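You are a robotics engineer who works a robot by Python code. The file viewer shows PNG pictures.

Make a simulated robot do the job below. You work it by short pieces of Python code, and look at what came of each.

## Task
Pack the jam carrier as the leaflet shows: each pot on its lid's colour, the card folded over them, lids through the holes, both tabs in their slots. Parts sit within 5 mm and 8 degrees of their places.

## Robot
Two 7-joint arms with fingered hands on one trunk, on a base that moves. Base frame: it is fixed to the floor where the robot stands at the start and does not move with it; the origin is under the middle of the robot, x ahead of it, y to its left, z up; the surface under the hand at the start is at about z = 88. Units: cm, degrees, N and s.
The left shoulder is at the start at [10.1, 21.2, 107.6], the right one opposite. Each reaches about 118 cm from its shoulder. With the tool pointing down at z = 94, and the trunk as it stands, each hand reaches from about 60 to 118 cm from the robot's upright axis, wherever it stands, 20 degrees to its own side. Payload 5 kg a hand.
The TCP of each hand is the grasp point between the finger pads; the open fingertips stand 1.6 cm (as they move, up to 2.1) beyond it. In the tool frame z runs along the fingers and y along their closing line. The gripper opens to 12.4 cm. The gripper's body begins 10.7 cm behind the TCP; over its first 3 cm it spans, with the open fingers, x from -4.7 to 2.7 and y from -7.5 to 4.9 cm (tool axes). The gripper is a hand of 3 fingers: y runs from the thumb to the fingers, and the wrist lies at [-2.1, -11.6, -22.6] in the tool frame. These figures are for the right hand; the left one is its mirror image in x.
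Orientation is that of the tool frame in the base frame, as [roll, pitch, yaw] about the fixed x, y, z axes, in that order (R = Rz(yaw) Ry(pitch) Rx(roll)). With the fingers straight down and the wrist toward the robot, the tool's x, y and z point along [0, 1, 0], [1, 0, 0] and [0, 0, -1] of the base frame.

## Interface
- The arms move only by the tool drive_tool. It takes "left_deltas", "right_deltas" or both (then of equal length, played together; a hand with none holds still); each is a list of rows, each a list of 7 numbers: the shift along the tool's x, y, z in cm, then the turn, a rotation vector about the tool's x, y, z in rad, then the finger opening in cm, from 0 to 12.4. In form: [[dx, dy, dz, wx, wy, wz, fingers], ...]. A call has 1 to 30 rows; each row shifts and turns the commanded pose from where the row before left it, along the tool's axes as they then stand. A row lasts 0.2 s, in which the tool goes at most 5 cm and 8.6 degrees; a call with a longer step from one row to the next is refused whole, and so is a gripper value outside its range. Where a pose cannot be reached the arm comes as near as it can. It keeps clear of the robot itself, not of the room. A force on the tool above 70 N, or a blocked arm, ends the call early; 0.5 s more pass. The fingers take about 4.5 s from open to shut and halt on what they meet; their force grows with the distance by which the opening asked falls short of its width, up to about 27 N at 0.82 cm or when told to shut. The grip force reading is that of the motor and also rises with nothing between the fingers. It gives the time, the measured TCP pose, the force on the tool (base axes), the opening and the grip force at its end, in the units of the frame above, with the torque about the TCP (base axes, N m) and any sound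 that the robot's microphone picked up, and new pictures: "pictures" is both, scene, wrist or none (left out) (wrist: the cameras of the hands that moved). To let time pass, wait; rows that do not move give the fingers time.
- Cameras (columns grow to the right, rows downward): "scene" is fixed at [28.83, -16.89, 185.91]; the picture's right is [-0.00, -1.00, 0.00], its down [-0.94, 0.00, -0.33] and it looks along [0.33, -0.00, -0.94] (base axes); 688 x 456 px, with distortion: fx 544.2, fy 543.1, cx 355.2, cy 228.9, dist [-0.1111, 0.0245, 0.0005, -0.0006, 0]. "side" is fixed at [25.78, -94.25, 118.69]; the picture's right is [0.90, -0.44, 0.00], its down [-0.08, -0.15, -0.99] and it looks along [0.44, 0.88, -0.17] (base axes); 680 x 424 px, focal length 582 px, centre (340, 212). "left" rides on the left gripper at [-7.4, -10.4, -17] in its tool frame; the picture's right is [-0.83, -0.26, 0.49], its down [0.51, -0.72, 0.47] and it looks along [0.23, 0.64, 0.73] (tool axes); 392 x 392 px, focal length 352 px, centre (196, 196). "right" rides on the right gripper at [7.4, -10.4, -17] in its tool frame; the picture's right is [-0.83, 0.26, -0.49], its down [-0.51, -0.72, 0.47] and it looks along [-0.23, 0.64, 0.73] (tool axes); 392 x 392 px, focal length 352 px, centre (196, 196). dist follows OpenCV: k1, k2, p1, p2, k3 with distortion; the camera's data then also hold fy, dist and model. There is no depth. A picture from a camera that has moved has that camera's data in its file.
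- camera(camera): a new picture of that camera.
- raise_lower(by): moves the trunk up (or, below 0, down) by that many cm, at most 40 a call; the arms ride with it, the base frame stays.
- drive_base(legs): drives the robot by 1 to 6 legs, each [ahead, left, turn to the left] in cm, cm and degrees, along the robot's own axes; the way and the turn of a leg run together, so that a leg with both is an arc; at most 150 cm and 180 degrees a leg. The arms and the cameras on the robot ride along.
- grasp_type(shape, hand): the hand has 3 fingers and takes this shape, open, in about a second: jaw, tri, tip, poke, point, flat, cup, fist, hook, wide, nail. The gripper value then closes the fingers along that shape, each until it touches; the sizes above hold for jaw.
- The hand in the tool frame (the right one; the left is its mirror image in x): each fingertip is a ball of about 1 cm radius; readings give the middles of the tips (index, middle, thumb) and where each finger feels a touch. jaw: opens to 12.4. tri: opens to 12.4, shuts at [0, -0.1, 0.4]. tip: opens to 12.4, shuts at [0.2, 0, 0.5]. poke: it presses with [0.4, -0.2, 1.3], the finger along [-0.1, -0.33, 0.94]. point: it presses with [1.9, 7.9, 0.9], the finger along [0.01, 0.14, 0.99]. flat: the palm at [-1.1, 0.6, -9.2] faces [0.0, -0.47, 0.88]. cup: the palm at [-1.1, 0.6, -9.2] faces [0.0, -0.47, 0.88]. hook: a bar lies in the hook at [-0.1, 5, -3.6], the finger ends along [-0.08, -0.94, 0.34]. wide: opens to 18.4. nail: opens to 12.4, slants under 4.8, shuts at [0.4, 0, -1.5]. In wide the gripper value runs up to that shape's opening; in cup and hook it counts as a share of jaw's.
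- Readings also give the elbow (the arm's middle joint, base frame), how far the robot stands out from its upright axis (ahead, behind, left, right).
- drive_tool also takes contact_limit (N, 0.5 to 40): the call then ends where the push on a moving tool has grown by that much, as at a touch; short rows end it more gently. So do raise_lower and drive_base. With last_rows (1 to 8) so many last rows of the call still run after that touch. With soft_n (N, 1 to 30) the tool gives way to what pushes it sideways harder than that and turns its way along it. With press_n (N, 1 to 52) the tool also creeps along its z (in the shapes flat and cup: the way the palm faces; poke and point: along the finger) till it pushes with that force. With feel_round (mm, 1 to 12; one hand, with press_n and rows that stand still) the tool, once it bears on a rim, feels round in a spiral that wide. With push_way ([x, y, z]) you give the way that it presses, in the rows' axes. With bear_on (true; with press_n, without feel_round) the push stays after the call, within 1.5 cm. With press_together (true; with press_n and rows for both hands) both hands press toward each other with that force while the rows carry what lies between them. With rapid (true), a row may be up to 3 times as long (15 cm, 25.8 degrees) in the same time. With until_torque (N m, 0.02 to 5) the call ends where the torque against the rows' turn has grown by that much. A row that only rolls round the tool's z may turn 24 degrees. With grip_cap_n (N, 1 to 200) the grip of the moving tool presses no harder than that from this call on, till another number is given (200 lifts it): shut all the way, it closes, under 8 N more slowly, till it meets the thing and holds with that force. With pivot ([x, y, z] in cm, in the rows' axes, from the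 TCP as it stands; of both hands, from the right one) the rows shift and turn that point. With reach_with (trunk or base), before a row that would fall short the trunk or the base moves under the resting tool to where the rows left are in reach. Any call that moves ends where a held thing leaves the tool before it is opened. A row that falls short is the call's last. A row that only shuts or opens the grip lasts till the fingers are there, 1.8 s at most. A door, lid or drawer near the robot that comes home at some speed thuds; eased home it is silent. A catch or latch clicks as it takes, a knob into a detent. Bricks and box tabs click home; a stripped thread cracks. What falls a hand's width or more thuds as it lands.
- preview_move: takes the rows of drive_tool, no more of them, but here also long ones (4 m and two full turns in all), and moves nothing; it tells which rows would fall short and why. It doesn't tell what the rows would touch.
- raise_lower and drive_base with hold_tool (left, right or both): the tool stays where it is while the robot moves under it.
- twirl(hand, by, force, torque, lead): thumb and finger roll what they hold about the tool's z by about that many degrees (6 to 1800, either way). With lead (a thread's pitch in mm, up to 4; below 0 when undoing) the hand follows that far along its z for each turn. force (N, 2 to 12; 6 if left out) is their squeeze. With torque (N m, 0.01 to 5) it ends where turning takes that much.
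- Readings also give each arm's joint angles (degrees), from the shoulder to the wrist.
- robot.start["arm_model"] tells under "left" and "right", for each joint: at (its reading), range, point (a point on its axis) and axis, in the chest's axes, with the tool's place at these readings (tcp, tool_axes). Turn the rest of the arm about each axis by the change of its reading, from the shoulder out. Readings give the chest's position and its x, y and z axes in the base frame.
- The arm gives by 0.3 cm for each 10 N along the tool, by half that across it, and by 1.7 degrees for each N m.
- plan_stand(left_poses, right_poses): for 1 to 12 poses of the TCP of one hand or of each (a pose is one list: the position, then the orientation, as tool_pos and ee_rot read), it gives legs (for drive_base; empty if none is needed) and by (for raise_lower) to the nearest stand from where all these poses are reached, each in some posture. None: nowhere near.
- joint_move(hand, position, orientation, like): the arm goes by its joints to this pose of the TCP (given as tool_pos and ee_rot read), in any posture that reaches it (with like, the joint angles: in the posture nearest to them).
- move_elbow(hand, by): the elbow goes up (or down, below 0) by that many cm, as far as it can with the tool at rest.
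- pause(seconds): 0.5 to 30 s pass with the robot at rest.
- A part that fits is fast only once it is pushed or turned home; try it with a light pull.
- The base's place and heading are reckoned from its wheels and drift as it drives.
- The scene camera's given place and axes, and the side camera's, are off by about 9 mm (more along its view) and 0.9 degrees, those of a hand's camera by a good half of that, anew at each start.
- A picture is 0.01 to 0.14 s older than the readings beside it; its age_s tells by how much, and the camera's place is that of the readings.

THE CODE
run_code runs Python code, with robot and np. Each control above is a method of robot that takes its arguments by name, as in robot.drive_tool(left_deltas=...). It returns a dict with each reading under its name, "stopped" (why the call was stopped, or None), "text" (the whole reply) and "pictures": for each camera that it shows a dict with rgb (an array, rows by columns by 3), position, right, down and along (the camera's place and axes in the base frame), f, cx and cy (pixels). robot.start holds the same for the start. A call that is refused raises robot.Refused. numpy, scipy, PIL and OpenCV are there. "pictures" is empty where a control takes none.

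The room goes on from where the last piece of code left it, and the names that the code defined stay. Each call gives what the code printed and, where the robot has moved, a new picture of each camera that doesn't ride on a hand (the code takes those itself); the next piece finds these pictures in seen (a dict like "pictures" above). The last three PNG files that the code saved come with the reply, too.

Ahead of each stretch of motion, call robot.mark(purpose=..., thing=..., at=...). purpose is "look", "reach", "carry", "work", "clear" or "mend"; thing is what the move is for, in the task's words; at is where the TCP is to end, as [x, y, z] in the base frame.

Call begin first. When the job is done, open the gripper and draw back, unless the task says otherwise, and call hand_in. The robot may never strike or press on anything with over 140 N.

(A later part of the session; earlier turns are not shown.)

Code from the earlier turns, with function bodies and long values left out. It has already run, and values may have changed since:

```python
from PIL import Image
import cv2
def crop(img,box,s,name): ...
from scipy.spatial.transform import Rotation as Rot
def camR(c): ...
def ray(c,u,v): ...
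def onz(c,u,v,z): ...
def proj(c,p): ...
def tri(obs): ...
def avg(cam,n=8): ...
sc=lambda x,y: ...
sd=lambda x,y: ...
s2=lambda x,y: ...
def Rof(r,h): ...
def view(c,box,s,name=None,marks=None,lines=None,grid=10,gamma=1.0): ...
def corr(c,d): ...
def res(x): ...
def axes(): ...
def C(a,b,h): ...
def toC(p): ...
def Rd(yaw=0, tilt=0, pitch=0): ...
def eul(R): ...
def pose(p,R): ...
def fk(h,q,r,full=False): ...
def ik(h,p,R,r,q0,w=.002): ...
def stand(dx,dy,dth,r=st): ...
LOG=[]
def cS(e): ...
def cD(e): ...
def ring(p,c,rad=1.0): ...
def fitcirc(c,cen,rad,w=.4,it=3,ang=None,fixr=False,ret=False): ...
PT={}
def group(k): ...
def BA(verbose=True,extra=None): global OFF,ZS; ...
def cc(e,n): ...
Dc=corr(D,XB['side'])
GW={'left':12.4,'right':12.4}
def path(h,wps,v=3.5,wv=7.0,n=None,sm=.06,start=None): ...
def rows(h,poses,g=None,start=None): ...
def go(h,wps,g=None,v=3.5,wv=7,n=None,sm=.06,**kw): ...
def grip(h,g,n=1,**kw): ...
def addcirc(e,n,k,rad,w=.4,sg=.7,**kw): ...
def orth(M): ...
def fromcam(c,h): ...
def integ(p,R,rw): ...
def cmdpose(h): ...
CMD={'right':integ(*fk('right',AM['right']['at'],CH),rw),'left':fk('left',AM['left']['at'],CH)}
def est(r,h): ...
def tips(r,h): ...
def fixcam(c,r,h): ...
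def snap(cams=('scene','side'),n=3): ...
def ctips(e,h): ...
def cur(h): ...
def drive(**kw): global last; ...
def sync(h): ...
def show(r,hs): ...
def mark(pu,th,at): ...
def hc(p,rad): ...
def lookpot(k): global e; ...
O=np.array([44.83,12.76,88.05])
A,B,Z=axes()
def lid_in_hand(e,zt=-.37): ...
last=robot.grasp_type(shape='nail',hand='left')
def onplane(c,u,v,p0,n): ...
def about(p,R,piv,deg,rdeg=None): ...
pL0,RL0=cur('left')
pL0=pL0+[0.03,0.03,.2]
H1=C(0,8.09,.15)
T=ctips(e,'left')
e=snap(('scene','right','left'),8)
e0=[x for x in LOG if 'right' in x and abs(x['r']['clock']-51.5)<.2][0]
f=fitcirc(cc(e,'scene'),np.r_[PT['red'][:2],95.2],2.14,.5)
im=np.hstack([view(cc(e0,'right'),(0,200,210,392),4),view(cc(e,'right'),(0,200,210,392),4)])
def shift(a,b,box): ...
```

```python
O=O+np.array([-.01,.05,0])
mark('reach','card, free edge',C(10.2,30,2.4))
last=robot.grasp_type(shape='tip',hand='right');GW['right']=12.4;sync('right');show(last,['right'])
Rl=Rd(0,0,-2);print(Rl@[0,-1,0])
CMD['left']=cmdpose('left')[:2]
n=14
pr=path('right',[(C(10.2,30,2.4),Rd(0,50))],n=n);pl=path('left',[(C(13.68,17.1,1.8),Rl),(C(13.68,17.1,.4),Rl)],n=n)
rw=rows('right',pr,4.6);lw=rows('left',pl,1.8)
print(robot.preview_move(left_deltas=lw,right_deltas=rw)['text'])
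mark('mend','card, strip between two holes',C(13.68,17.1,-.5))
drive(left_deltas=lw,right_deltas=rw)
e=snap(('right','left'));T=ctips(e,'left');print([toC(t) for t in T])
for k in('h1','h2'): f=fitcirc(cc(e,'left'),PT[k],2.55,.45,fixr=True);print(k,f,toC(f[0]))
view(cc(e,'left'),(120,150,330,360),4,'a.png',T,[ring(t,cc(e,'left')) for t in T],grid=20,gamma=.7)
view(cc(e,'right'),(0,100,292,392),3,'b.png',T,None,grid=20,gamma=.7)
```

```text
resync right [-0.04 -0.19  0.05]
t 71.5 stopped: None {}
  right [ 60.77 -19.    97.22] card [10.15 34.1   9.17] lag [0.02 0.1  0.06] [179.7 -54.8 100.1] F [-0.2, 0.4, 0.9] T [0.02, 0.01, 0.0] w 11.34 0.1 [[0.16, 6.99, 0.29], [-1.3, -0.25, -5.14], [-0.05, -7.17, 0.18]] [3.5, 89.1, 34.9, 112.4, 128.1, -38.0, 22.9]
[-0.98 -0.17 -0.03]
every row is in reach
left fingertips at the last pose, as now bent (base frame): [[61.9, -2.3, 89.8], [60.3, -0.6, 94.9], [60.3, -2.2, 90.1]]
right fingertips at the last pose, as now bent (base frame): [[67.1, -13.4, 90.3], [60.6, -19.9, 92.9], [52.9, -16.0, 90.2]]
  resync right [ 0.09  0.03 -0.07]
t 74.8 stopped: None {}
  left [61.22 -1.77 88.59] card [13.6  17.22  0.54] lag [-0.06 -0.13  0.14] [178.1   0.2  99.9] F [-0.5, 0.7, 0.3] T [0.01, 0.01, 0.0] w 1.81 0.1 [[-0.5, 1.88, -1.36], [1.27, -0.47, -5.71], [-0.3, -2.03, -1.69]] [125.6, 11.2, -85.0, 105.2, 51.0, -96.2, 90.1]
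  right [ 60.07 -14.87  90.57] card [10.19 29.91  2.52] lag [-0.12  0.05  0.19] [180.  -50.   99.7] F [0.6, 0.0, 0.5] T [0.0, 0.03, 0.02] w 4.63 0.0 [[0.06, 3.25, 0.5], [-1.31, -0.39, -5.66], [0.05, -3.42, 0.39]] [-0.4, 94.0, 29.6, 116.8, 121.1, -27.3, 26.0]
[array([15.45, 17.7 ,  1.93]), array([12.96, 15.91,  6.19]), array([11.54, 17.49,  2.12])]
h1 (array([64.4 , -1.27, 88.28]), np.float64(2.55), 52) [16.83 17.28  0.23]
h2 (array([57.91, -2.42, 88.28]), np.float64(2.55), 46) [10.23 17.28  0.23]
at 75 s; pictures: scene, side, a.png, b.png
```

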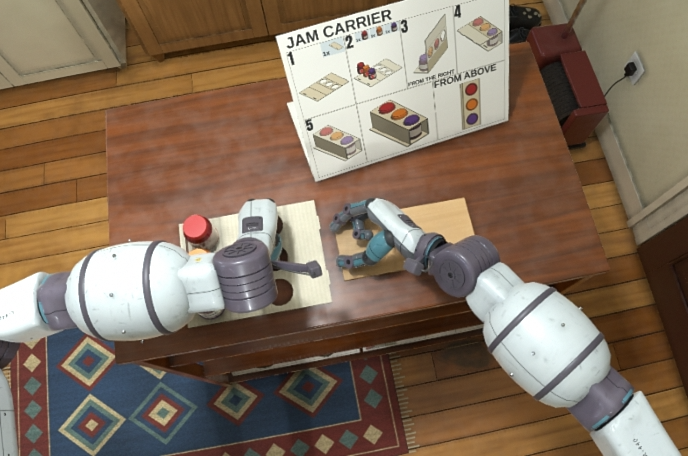

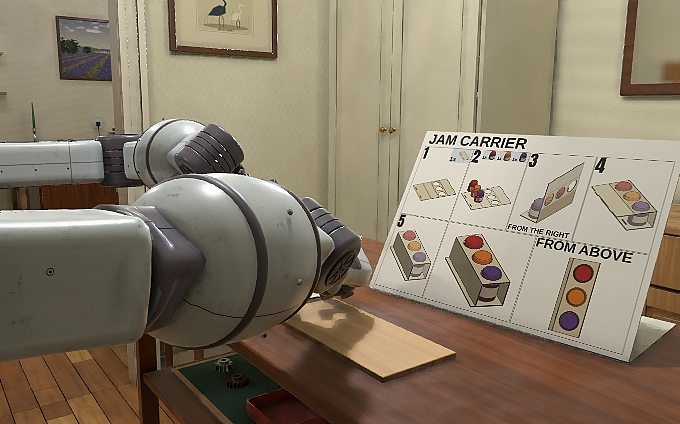

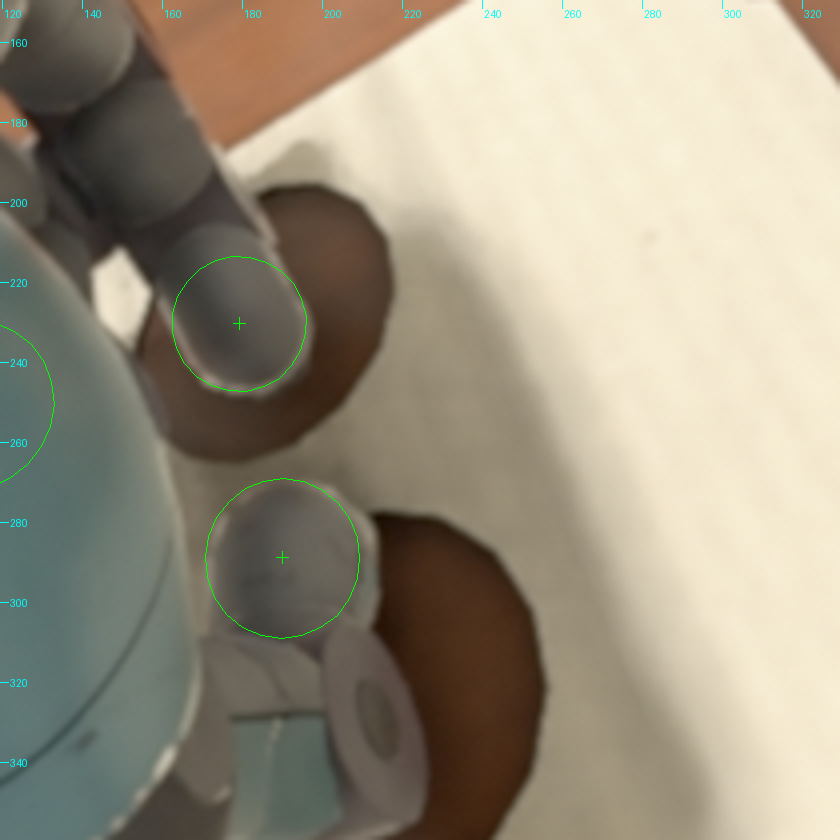

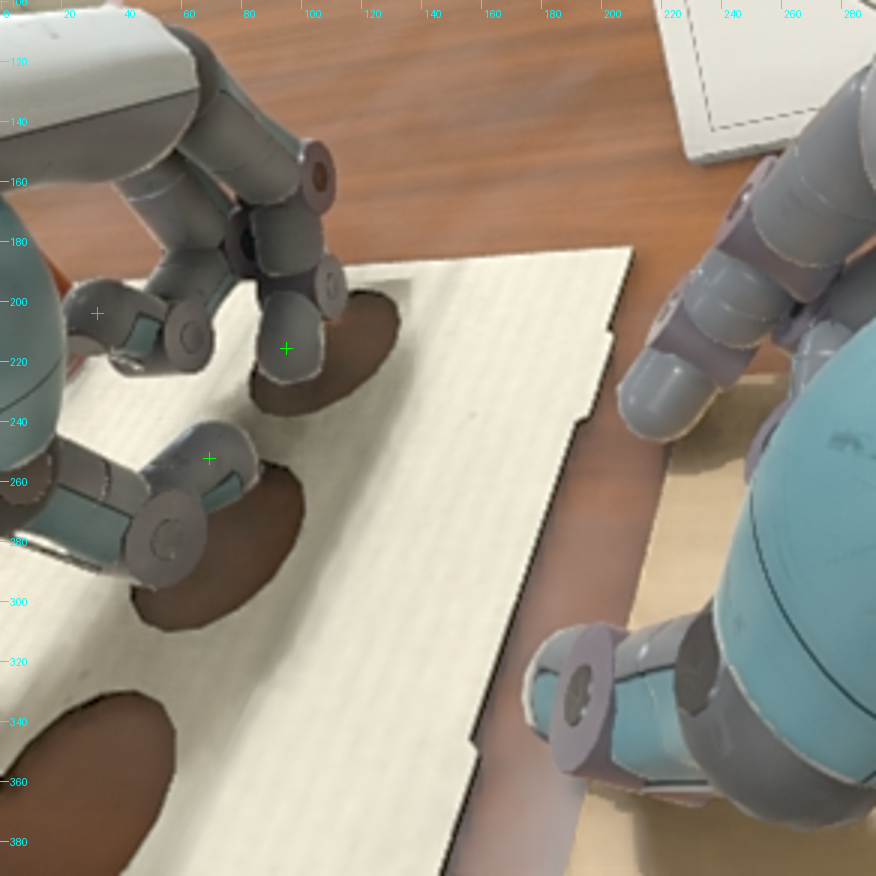

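```python
p,R=cur('left')
go('left',[(p-.3*B-.03*A-.85*Z,Rl)],v=.5)
grip('left',1.8,n=7,press_n=5)
e=snap(('right','left'));T=ctips(e,'left');print([toC(t) for t in T])
view(cc(e,'right'),(20,170,150,320),6,'b.png',T,None,grid=20,gamma=.7)
```

```text
t 75.9 stopped: None {'left_touch': [[-1.0, 1.3, -0.5], None, None]}
  left [61.2  -1.36 87.64] card [13.66 16.81 -0.41] lag [ 0.01 -0.01  0.04] [178.    0.2 100. ] F [-0.5, -0.4, 1.3] T [-0.04, -0.03, -0.02] w 1.86 0.1 [[-0.55, 1.88, -1.47], [1.27, -0.47, -5.71], [-0.3, -2.03, -1.69]] [124.9, 11.8, -85.4, 105.7, 50.3, -95.8, 90.2]
  resync left [ 0.12  0.08 -0.38]
t 77.5 stopped: None {'left_mean force': [-0.34, 0.2, 4.39], 'left_touch': [[-0.99, 1.3, -0.43], None, [-0.39, -1.98, -0.52]], 'right_mean force': [-0.15, 0.04, -0.03]}
  left [61.15 -1.4  87.65] card [13.6  16.84 -0.4 ] lag [-0.12 -0.08  0.38] [177.9   0.3  99.9] F [0.1, -0.2, 4.7] T [-0.02, -0.03, 0.01] w 1.79 0.0 [[-0.52, 1.92, -1.39], [1.2, -0.45, -5.62], [-0.27, -2.03, -1.6]] [124.8, 11.8, -85.3, 105.8, 50.2, -95.8, 90.2]
[array([15.47, 17.33,  1.03]), array([12.96, 15.59,  5.16]), array([11.52, 17.07,  1.1 ])]
at 78 s; pictures: scene, side, b.png
```

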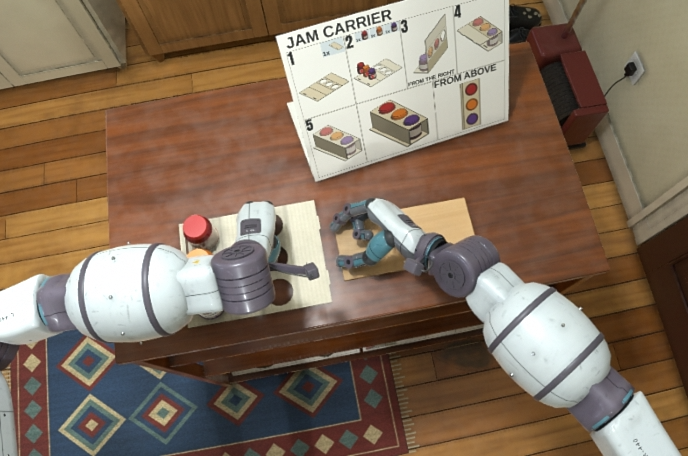

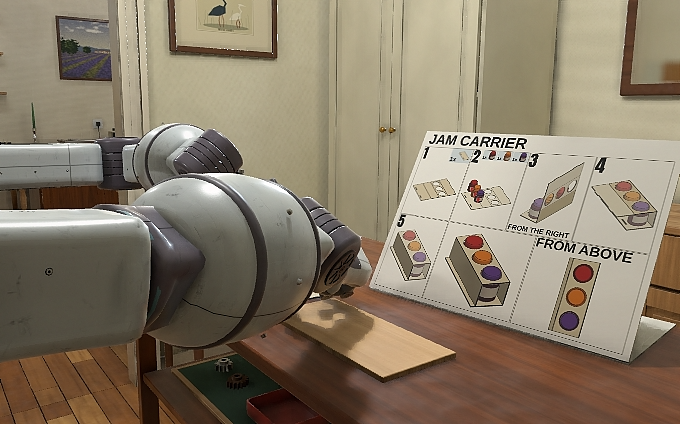

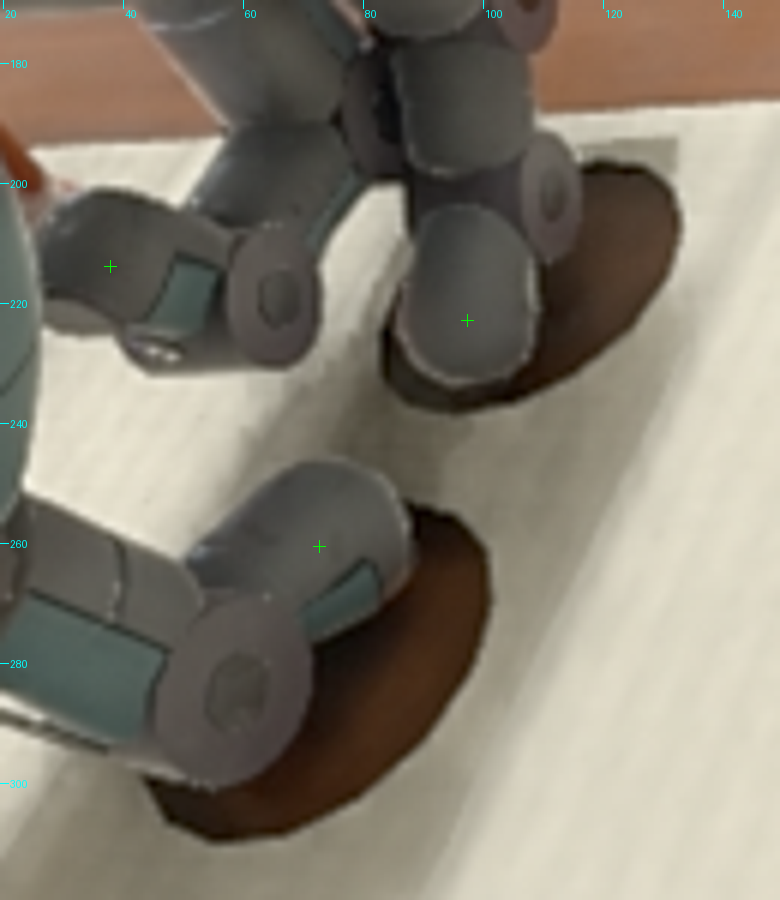

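```python
grip('left',0,n=3,press_n=4,grip_cap_n=11)
e=snap(('right','left'));e1=e;T=ctips(e,'left');print([toC(t) for t in T])
view(cc(e,'right'),(20,170,150,320),6,'a.png',T,None,grid=20,gamma=.7)
view(cc(e,'left'),(140,190,260,330),6,'b.png',T,None,grid=20,gamma=.7)
```

```text
resync left [ 0.04  0.03 -0.39]
t 79.3 stopped: None {'left_mean force': [-0.64, 0.07, 3.58], 'left_touch': [[-0.26, 0.69, -0.71], None, [0.19, -1.08, -0.61]], 'right_mean force': [-0.04, -0.06, 0.03]}
  left [61.2  -1.38 87.65] card [13.66 16.83 -0.4 ] lag [-0.04 -0.03  0.39] [177.9   0.3 100. ] F [-1.5, 0.6, 3.9] T [-0.02, 0.01, -0.02] w 0.98 11.9 [[-0.48, 1.42, -1.44], [1.22, -0.45, -6.86], [-0.31, -1.7, -1.63]] [124.8, 11.8, -85.3, 105.7, 50.2, -95.8, 90.2]
[array([15.02, 17.27,  1.06]), array([12.96, 15.55,  6.4 ]), array([11.89, 17.1 ,  1.14])]
at 79 s; pictures: scene, side, a.png, b.png
```

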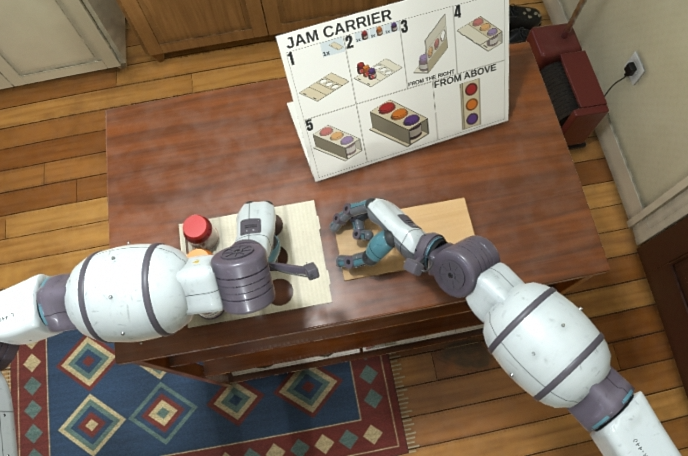

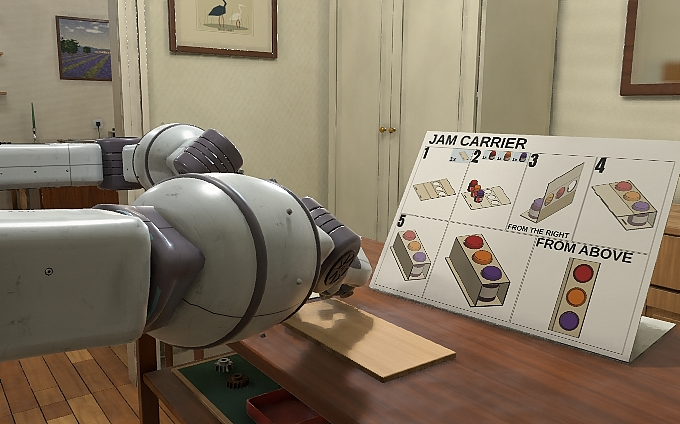

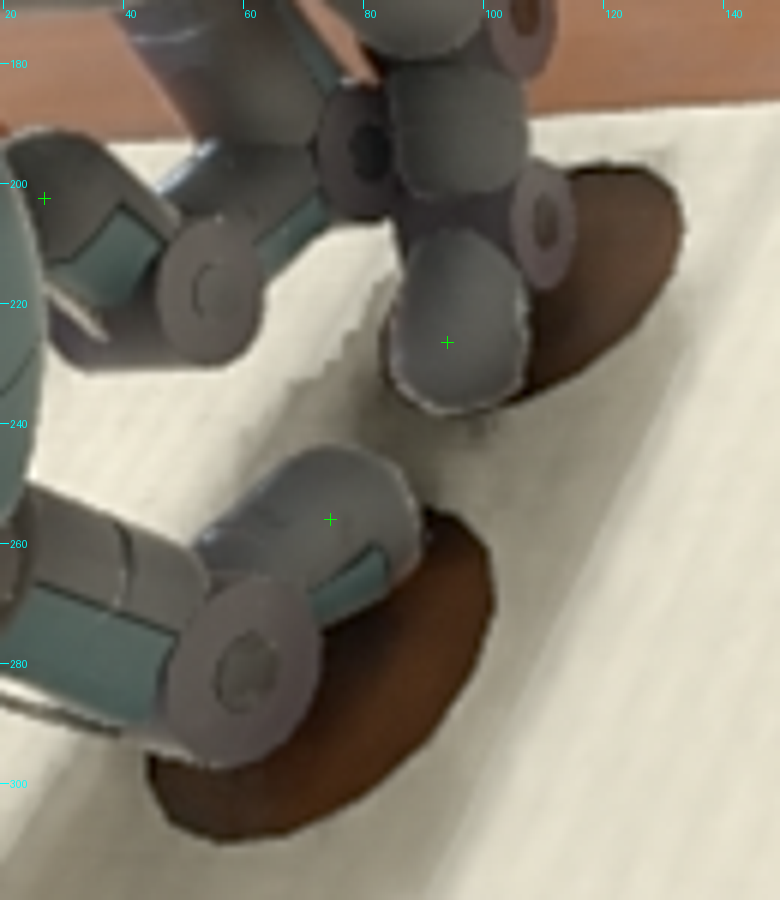

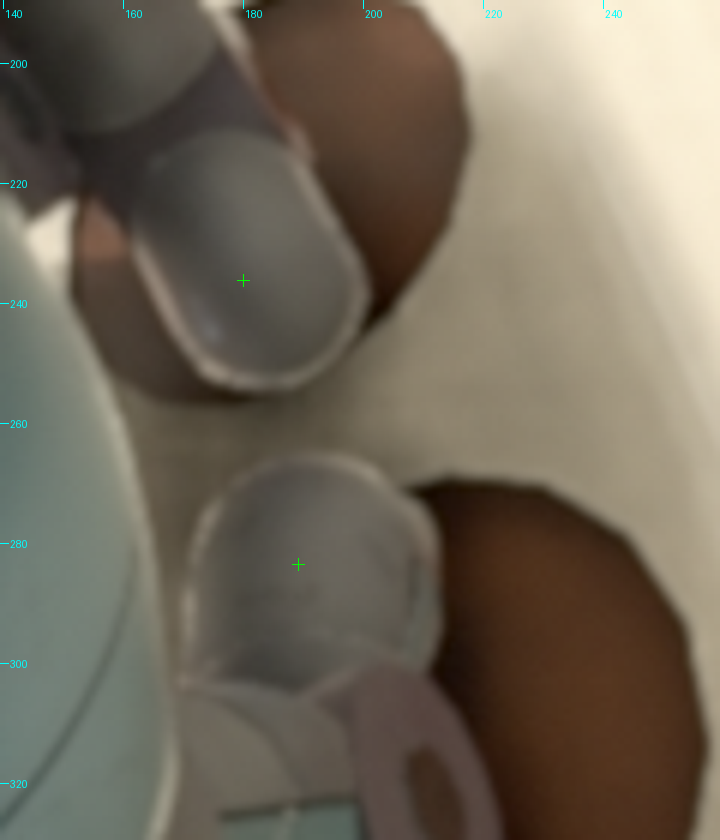

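```python
pL0,RL0=cur('left');pL0=pL0+[0,0,.28];H1=C(0,8.05,0)
mark('work','card: lift it about the first crease',about(pL0,RL0,H1,15)[0])
drive(left_deltas=rows('left',[about(pL0,RL0,H1,a) for a in(0,1,2.5,4,5.5,7)]))
def chain(a1,a2,a3,b1=8.09,h1=.1):
    q=[np.array([0,h1]),np.array([b1,h1])];t=0
    for a,l in zip((a1,a2,a3),(6.01,6.75,5.75)):
        t+=np.radians(a);q.append(q[-1]+l*np.array([np.cos(t),np.sin(t)]))
    return q
def cardlines(a1,a2,a3):
    q=chain(a1,a2,a3);L=[[C(a,*p) for p in q] for a in(0,20.4)]+[[C(0,*p),C(20.4,*p)] for p in q]
    u=(q[3]-q[2])/6.75;m=(q[2]+q[3])/2
    for a in(3.6,10.2,16.8): L.append([C(a+2.55*np.cos(t),*(m+2.55*np.sin(t)*u)) for t in np.linspace(0,2*np.pi,33)])
    return L
e=snap(('right','left'))
view(cc(e,'right'),(0,100,292,392),3.5,'a.png',None,cardlines(7,0,0),grid=20,gamma=.9)
view(cc(e,'left'),(140,190,260,330),6,'b.png',grid=20,gamma=.7)
```

```text
t 80.8 stopped: None {'left_touch': [[0.01, 0.77, -0.74], None, [0.22, -0.92, -0.57]]}
  left [61.28 -1.28 88.89] card [13.75 16.75  0.84] lag [0.03 0.06 0.28] [178.1   7.1 100. ] F [0.3, -1.9, 0.0] T [0.03, 0.03, -0.03] w 1.01 4.7 [[-0.52, 1.38, -1.5], [1.17, -0.34, -6.94], [-0.31, -1.7, -1.63]] [123.0, 14.7, -82.3, 108.1, 49.4, -92.3, 92.2]
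at 81 s; pictures: scene, side, a.png, b.png
```

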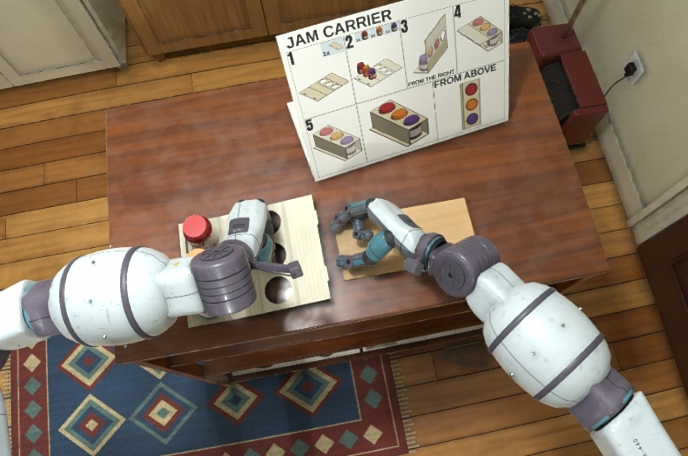

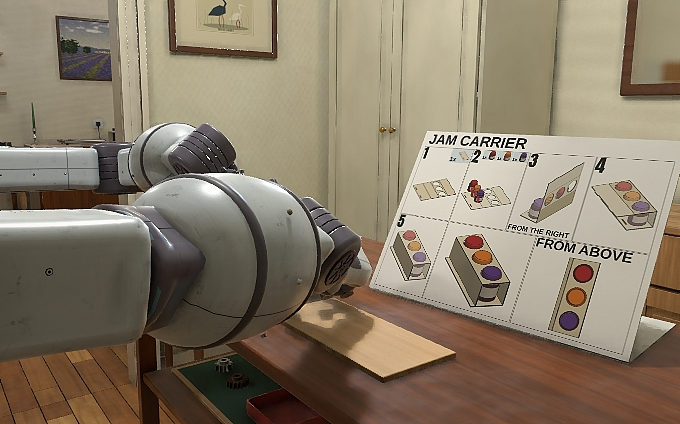

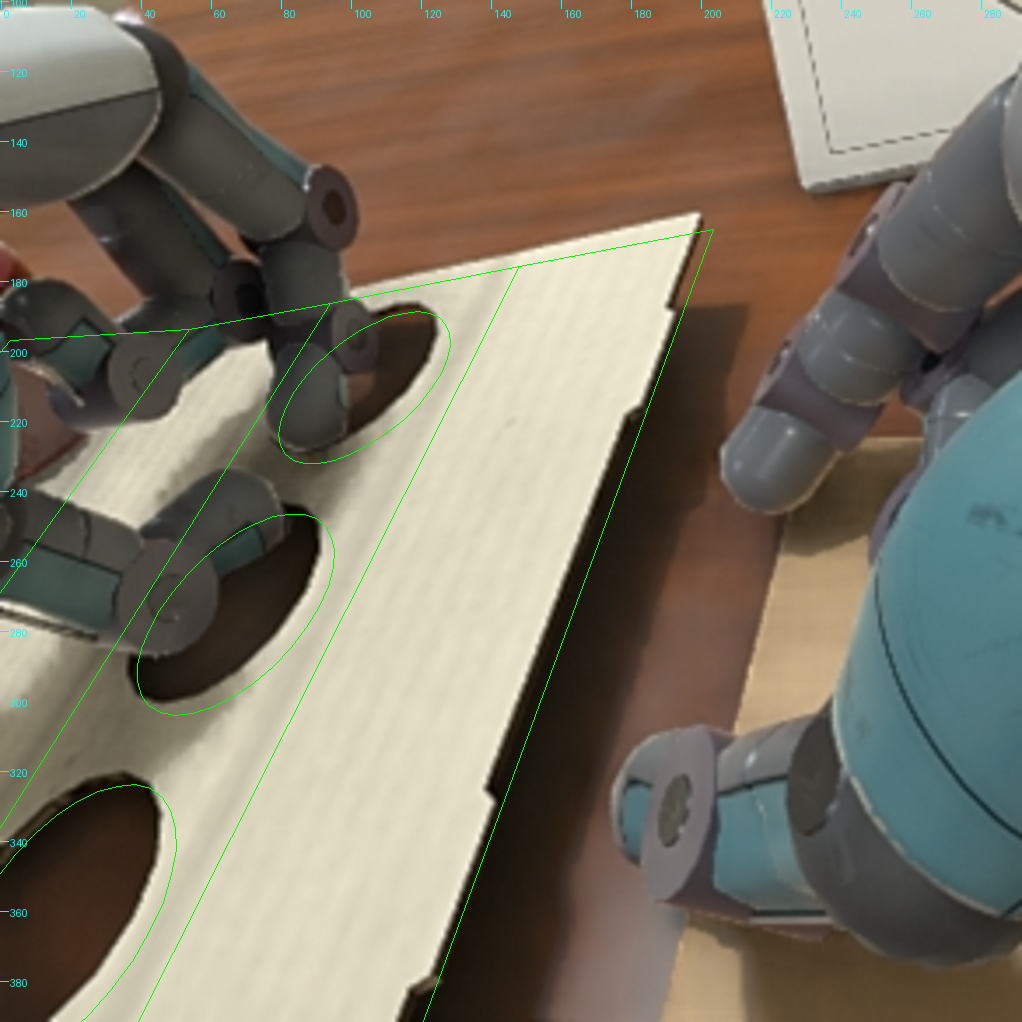

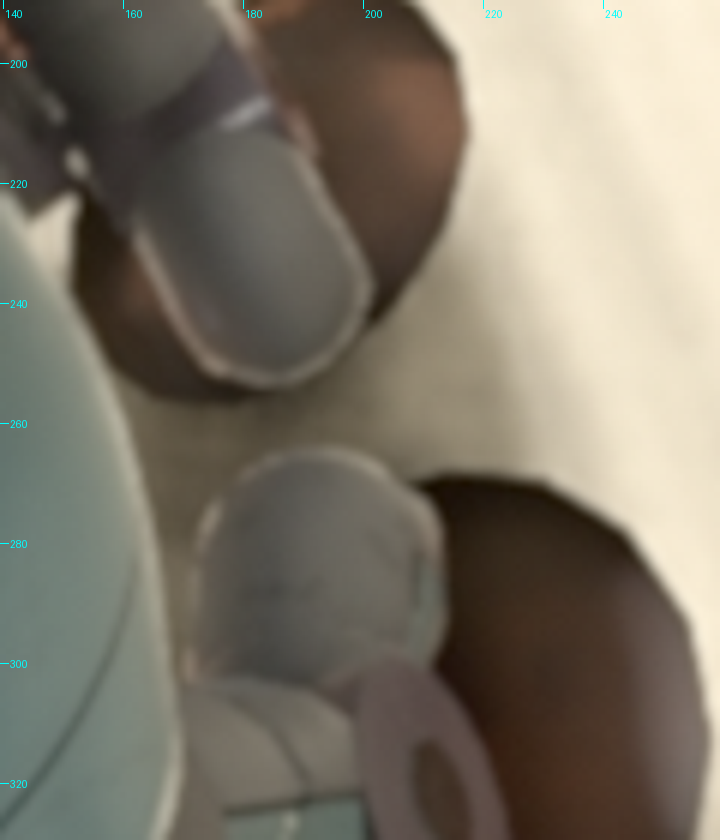

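```python
H1b=C(0,8.09,.25);pL1,RL1=cur('left')
angs=[1,2.5,4.5,6.5,8,9.3,10,10,10]
pl=[about(pL1+.09*B*min(1,(i+1)/2),RL1,H1b,a) for i,a in enumerate(angs)]
pr=[(C(10.25,b_,h_),Rd(0,50)) for b_,h_ in[(29.8,2.3),(29.4,2.1),(28.8,1.9),(28.1,1.75),(27.2,1.7),(26.2,1.7),(25.3,1.7),(24.7,1.7),(24.4,1.7)]]
drive(left_deltas=rows('left',pl),right_deltas=rows('right',pr))
e=snap(('scene','right','left'))
view(cc(e,'right'),(0,50,342,392),3,'a.png',None,cardlines(17.5,0,0),grid=20,gamma=.9)
view(cc(e,'left'),(0,0,392,392),2.5,'b.png',None,cardlines(17.5,0,0),grid=20,gamma=.9)
```

```text
resync left [ 0.05 -0.03 -0.24]
  resync right [ 0.04 -0.04 -0.25]
t 82.9 stopped: stopped in row 9 (left hand): the held thing left the tool; the commanded pose is now the measured one {'right_touch': [[0.85, 4.45, -3.51], None, None], 'stopped in row 9 (left hand)': 'the held thing left the tool; the commanded pose is now the measured one'}
  left [61.28 -1.2  90.45] card [13.77 16.67  2.4 ] lag [-0.05  0.03  0.24] [178.   16.8 100. ] F [-0.2, 0.6, -0.3] T [0.02, 0.01, 0.04] w 0.44 0.1 [[-0.55, 1.08, -1.35], [1.21, -0.49, -5.94], [-0.3, -1.48, -1.7]] [120.5, 18.7, -79.0, 111.5, 48.1, -86.4, 95.6]
  right [59.08 -9.38 89.9 ] card [10.17 24.34  1.85] lag [-0.04  0.04  0.25] [179.9 -50.   99.8] F [0.5, -0.3, 0.5] T [0.03, 0.01, -0.05] w 4.58 0.0 [[0.06, 3.25, 0.5], [-1.31, -0.39, -5.66], [0.05, -3.42, 0.39]] [-1.3, 100.9, 26.5, 121.1, 115.7, -17.9, 35.4]
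at 83 s; pictures: scene, side, a.png, b.png
```

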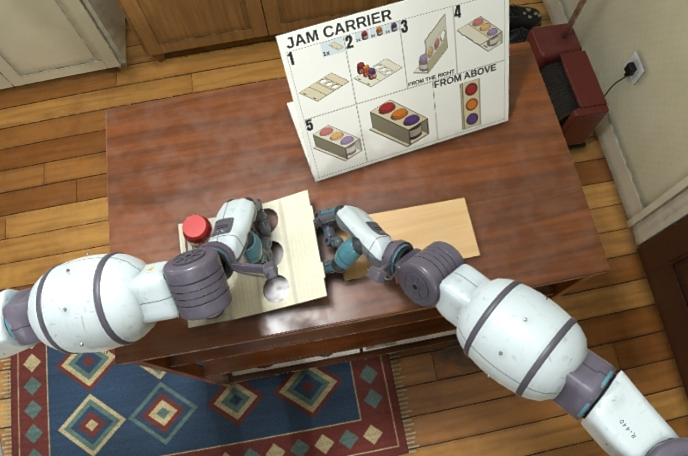

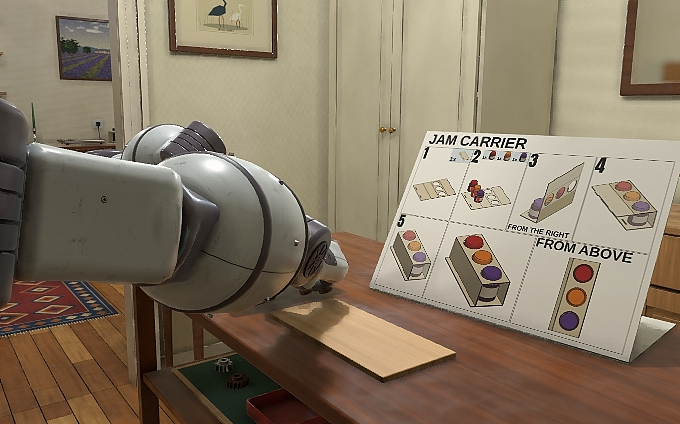

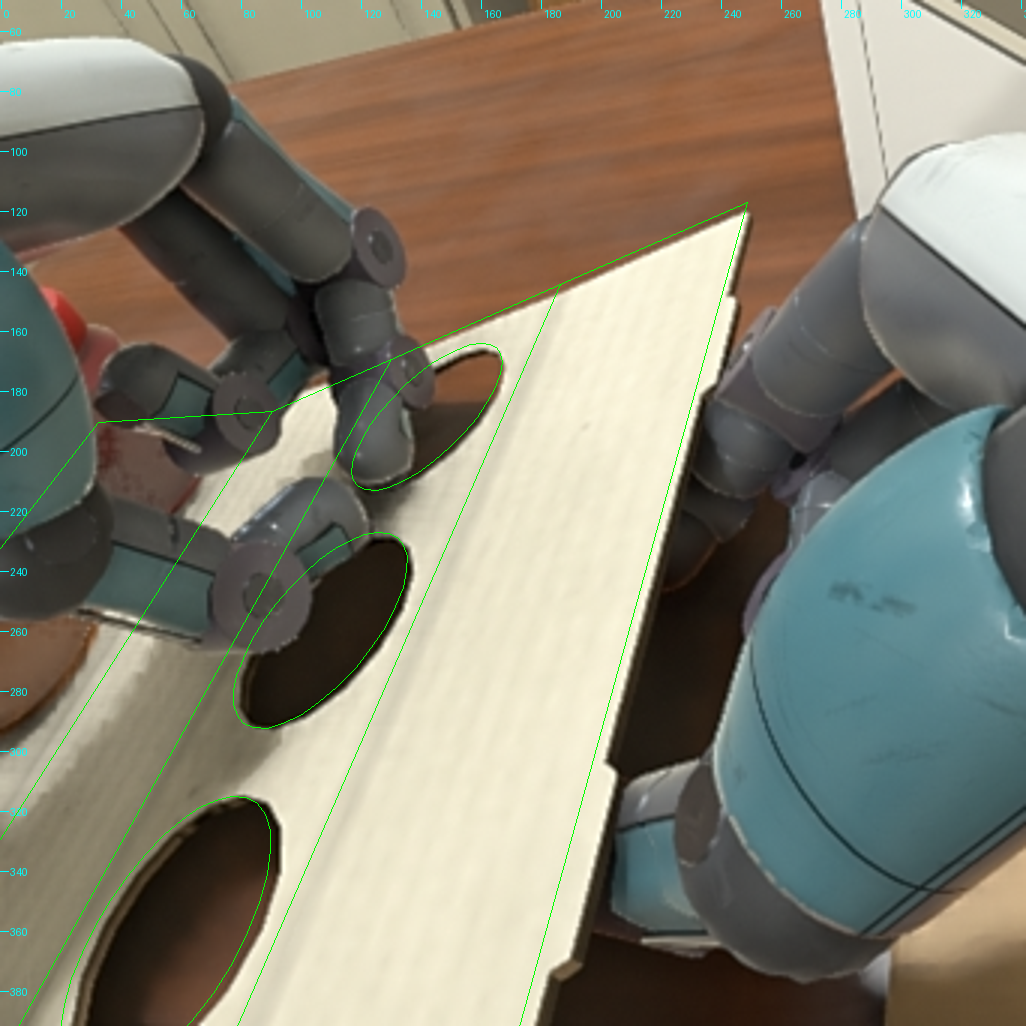

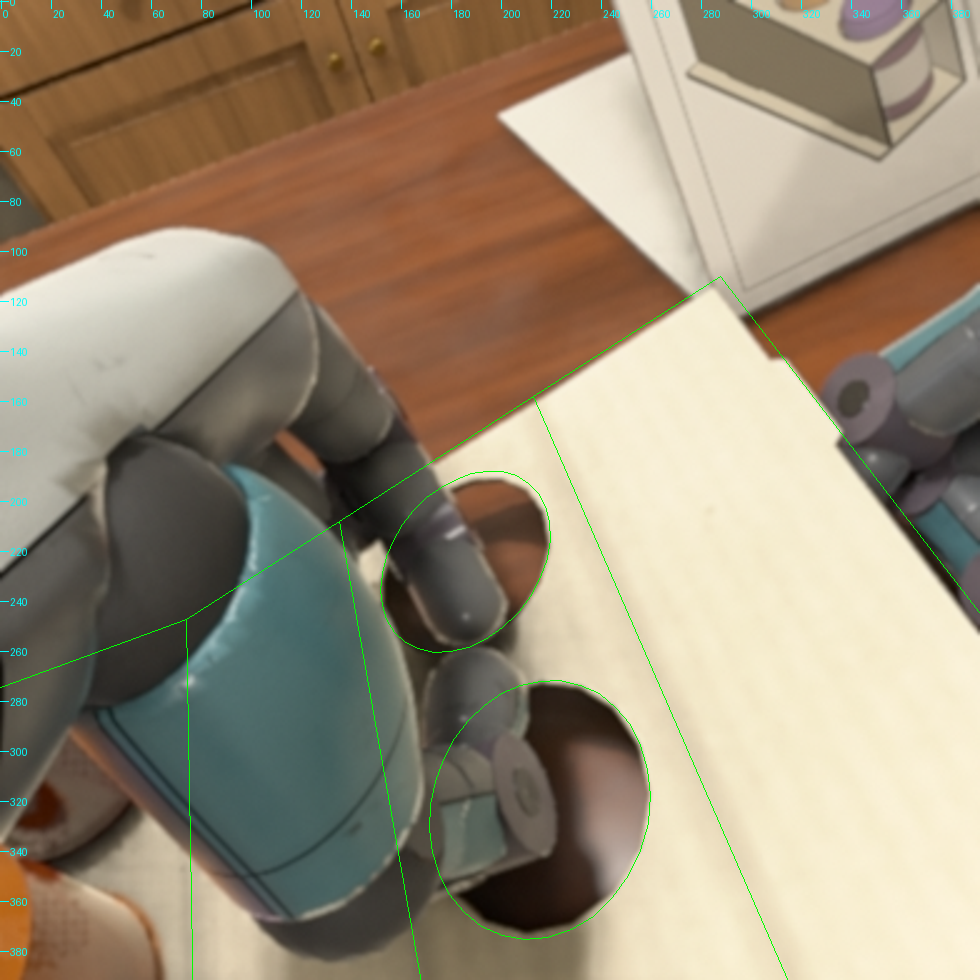

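```python
CMD['left']=cmdpose('left')[:2];CMD['right']=cmdpose('right')[:2]
p,R=cur('left');mark('clear','card',C(10.2,-9,10))
lw=rows('left',path('left',[(C(13.3,15,13),Rd(0,-22)),(C(11,-3,13),Rd(0,-35)),(C(10.2,-9,10),Rd(0,-40))],v=3.2,sm=.05),[0.5,2,6,8.5])
print(robot.preview_move(left_deltas=lw)['text'])
drive(left_deltas=lw)
def ballR(b_,h_,tilt,a=10.25):
    R=Rd(0,tilt);return C(a,b_,h_)-R@[.05,0,.45],R
def polar(rho,psi,tilt,c=(8.09,.1)): return ballR(c[0]+rho*np.cos(np.radians(psi)),c[1]+rho*np.sin(np.radians(psi)),tilt)
ps=np.array([6.5,9,13,18,23,28,33,38,43,48,52,55]);rh=np.interp(ps,[5,40,85],[16,14.8,11.7])
mark('work','card: fold the side wall up',polar(11.7,85,50)[0])
rw=rows('right',[polar(r_,p_,50) for r_,p_ in zip(rh,ps)]);print(robot.preview_move(right_deltas=rw)['text'])
drive(right_deltas=rw)
def look(ang=None,n=3):
    global e
    e=snap(('scene','side','right','left'),n);L=cardlines(*ang) if ang else None
    view(cc(e,'right'),(0,0,392,392),2.6,'a.png',None,L,grid=20,gamma=.85)
    view(cc(e,'left'),(0,0,392,392),2.6,'b.png',None,L,grid=20,gamma=.85)
look((59.5,0,0))
```

```text
every row is in reach
left fingertips at the last pose, as now bent (base frame): [[54.2, 24.1, 99.5], [52.0, 28.0, 101.8], [51.7, 24.0, 99.5]]
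  resync left [-0.11  0.03  0.05]
t 86.5 stopped: None {'right_touch': [[0.48, 4.47, -3.48], None, None]}
  left [53.02 23.53 98.45] card [ 9.94 -9.13 10.4 ] lag [-0.17  0.05  0.35] [180.   40.  100.2] F [-0.1, 0.0, -0.2] T [-0.02, -0.01, -0.06] w 8.4 0.1 [[-0.04, 5.22, 0.56], [1.19, -0.45, -5.57], [-0.04, -5.27, 0.43]] [107.3, 59.0, -57.4, 129.8, 67.4, -62.0, 84.8]
every row is in reach
right fingertips at the last pose, as now bent (base frame): [[60.9, -0.6, 99.3], [58.3, -6.7, 102.3], [54.3, -1.8, 99.4]]
t 89.4 stopped: None {'right_touch': [None, None, [0.89, -3.45, 0.71]]}
  right [57.7  -1.55 99.92] card [10.17 16.39 11.87] lag [-0.07 -0.04  0.24] [179.9 -50.  100. ] F [-0.1, -0.4, -0.6] T [0.02, 0.0, 0.0] w 4.58 0.1 [[-0.05, 3.29, 0.49], [-1.31, -0.39, -5.66], [0.05, -3.42, 0.39]] [9.2, 113.6, 24.4, 125.7, 108.6, -14.8, 58.4]
at 89 s; pictures: scene, side, a.png, b.png
```

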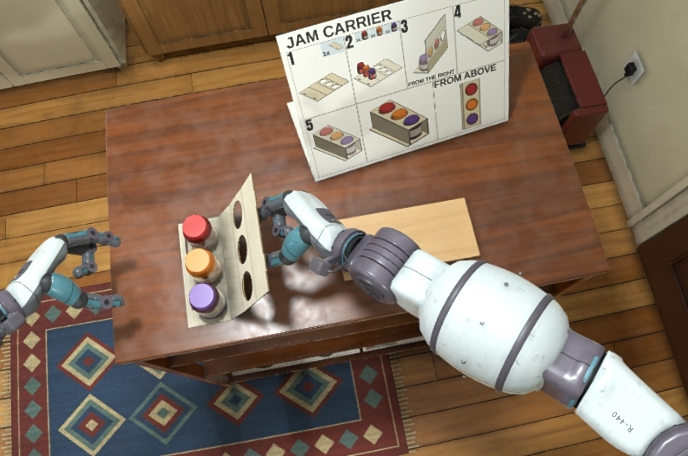

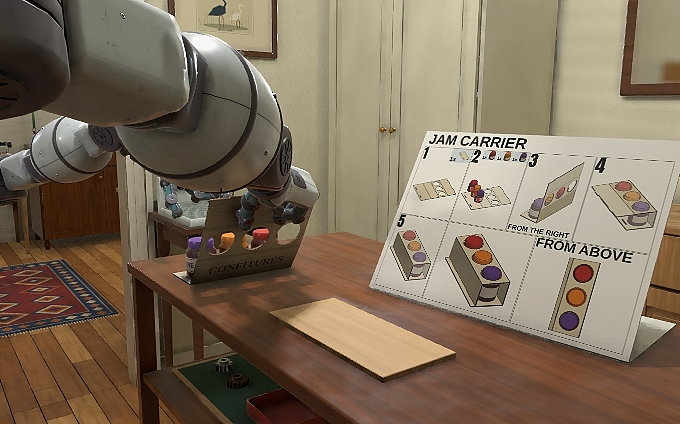

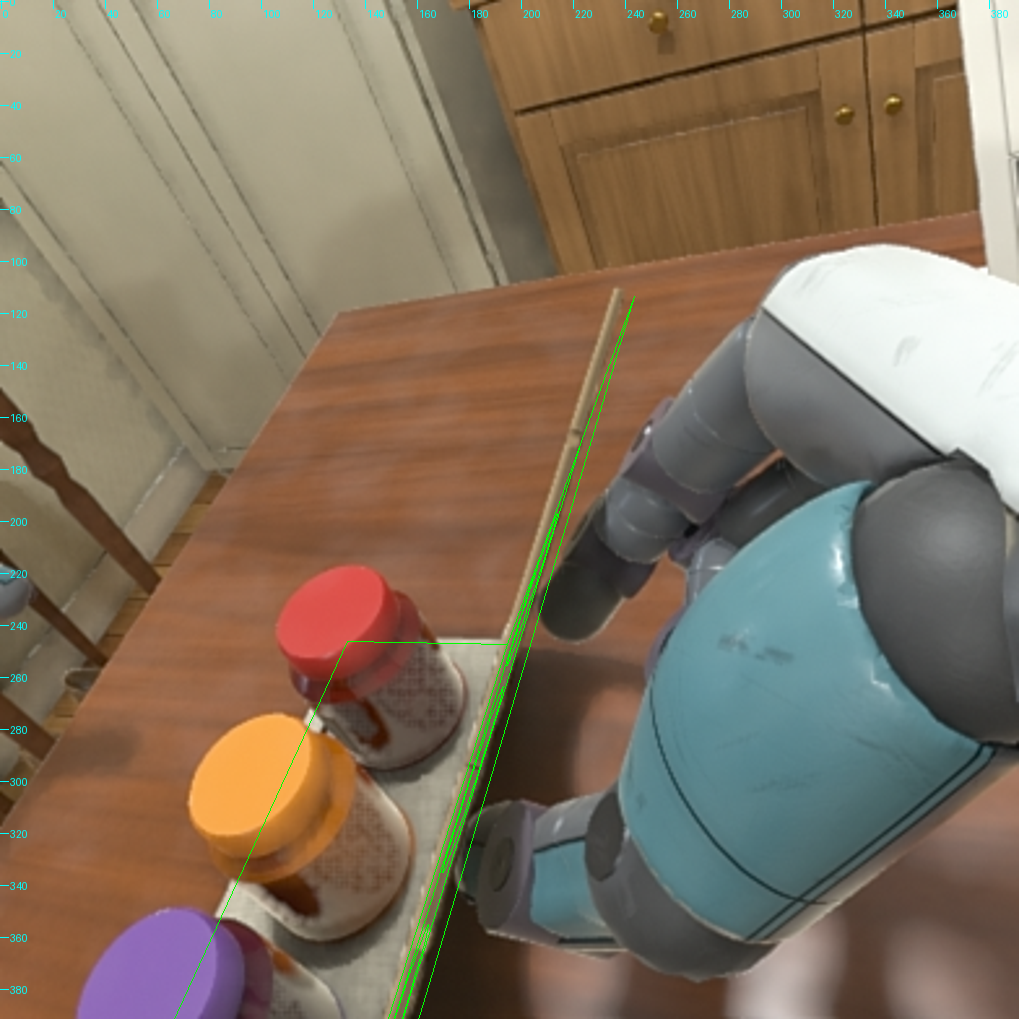

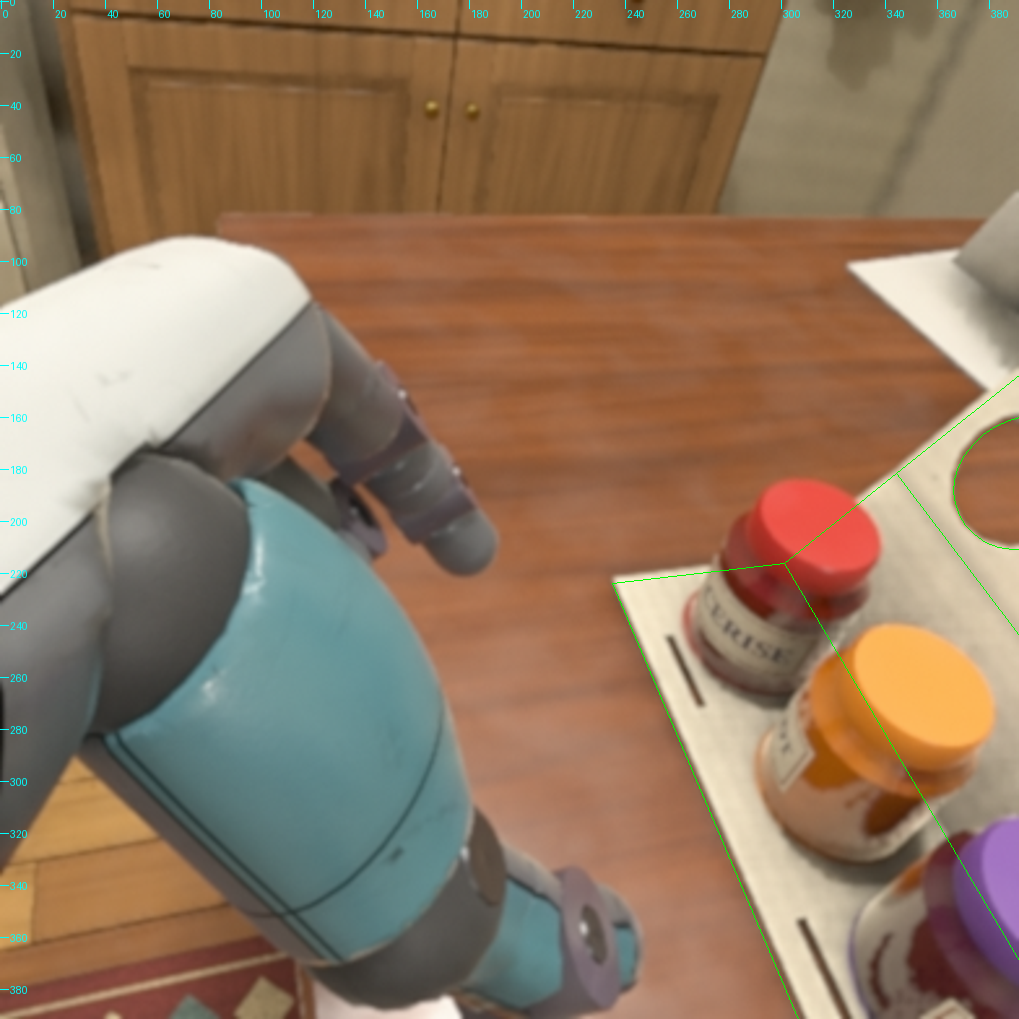

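```python
ps=np.array([57,61,66,71,76,81,85,88]);rh=np.interp(ps,[5,40,85],[16,14.8,11.6])
P1=[polar(r_,p_,50) for r_,p_ in zip(rh,ps)]
P2=[polar(5.65,p_,t_,(7.7,5.95)) for p_,t_ in zip([88,95,102,109,115,119],[50,49,48,47,46,45])]
drive(right_deltas=rows('right',P1))
mark('work','card: fold the top over the lids',polar(5.65,168,35,(7.9,5.95))[0])
drive(right_deltas=rows('right',P2))
look((95,35,0))
view(cc(e,'side'),(150,180,310,300),7,'c.png',None,cardlines(95,35,0),gamma=.7)
```

```text
t 91.6 stopped: None {'right_touch': [None, None, [0.54, -3.93, 1.54]]}
  right [ 56.44   5.77 100.42] card [10.21  8.96 12.37] lag [-0.02 -0.09  0.43] [179.8 -50.  100. ] F [-0.4, -0.2, -0.1] T [-0.02, 0.0, 0.02] w 4.63 0.0 [[-0.05, 3.29, 0.49], [-1.31, -0.39, -5.66], [0.05, -3.42, 0.39]] [13.2, 138.6, 13.0, 128.4, 111.3, 8.0, 70.4]
t 93.2 stopped: None {'right_touch': [[0.38, 3.56, 1.78], None, [0.54, -3.91, 1.59]]}
  right [55.75  9.18 99.52] card [10.13  5.48 11.47] lag [-0.09 -0.18  0.3 ] [180.  -45.  100.3] F [0.5, -2.2, -0.5] T [-0.03, 0.04, 0.01] w 4.6 0.2 [[-0.05, 3.29, 0.49], [-1.31, -0.39, -5.66], [-0.03, -3.27, 0.3]] [12.4, 146.6, 14.8, 129.1, 133.3, 9.3, 52.1]
at 93 s; pictures: scene, side, a.png, b.png, c.png
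```

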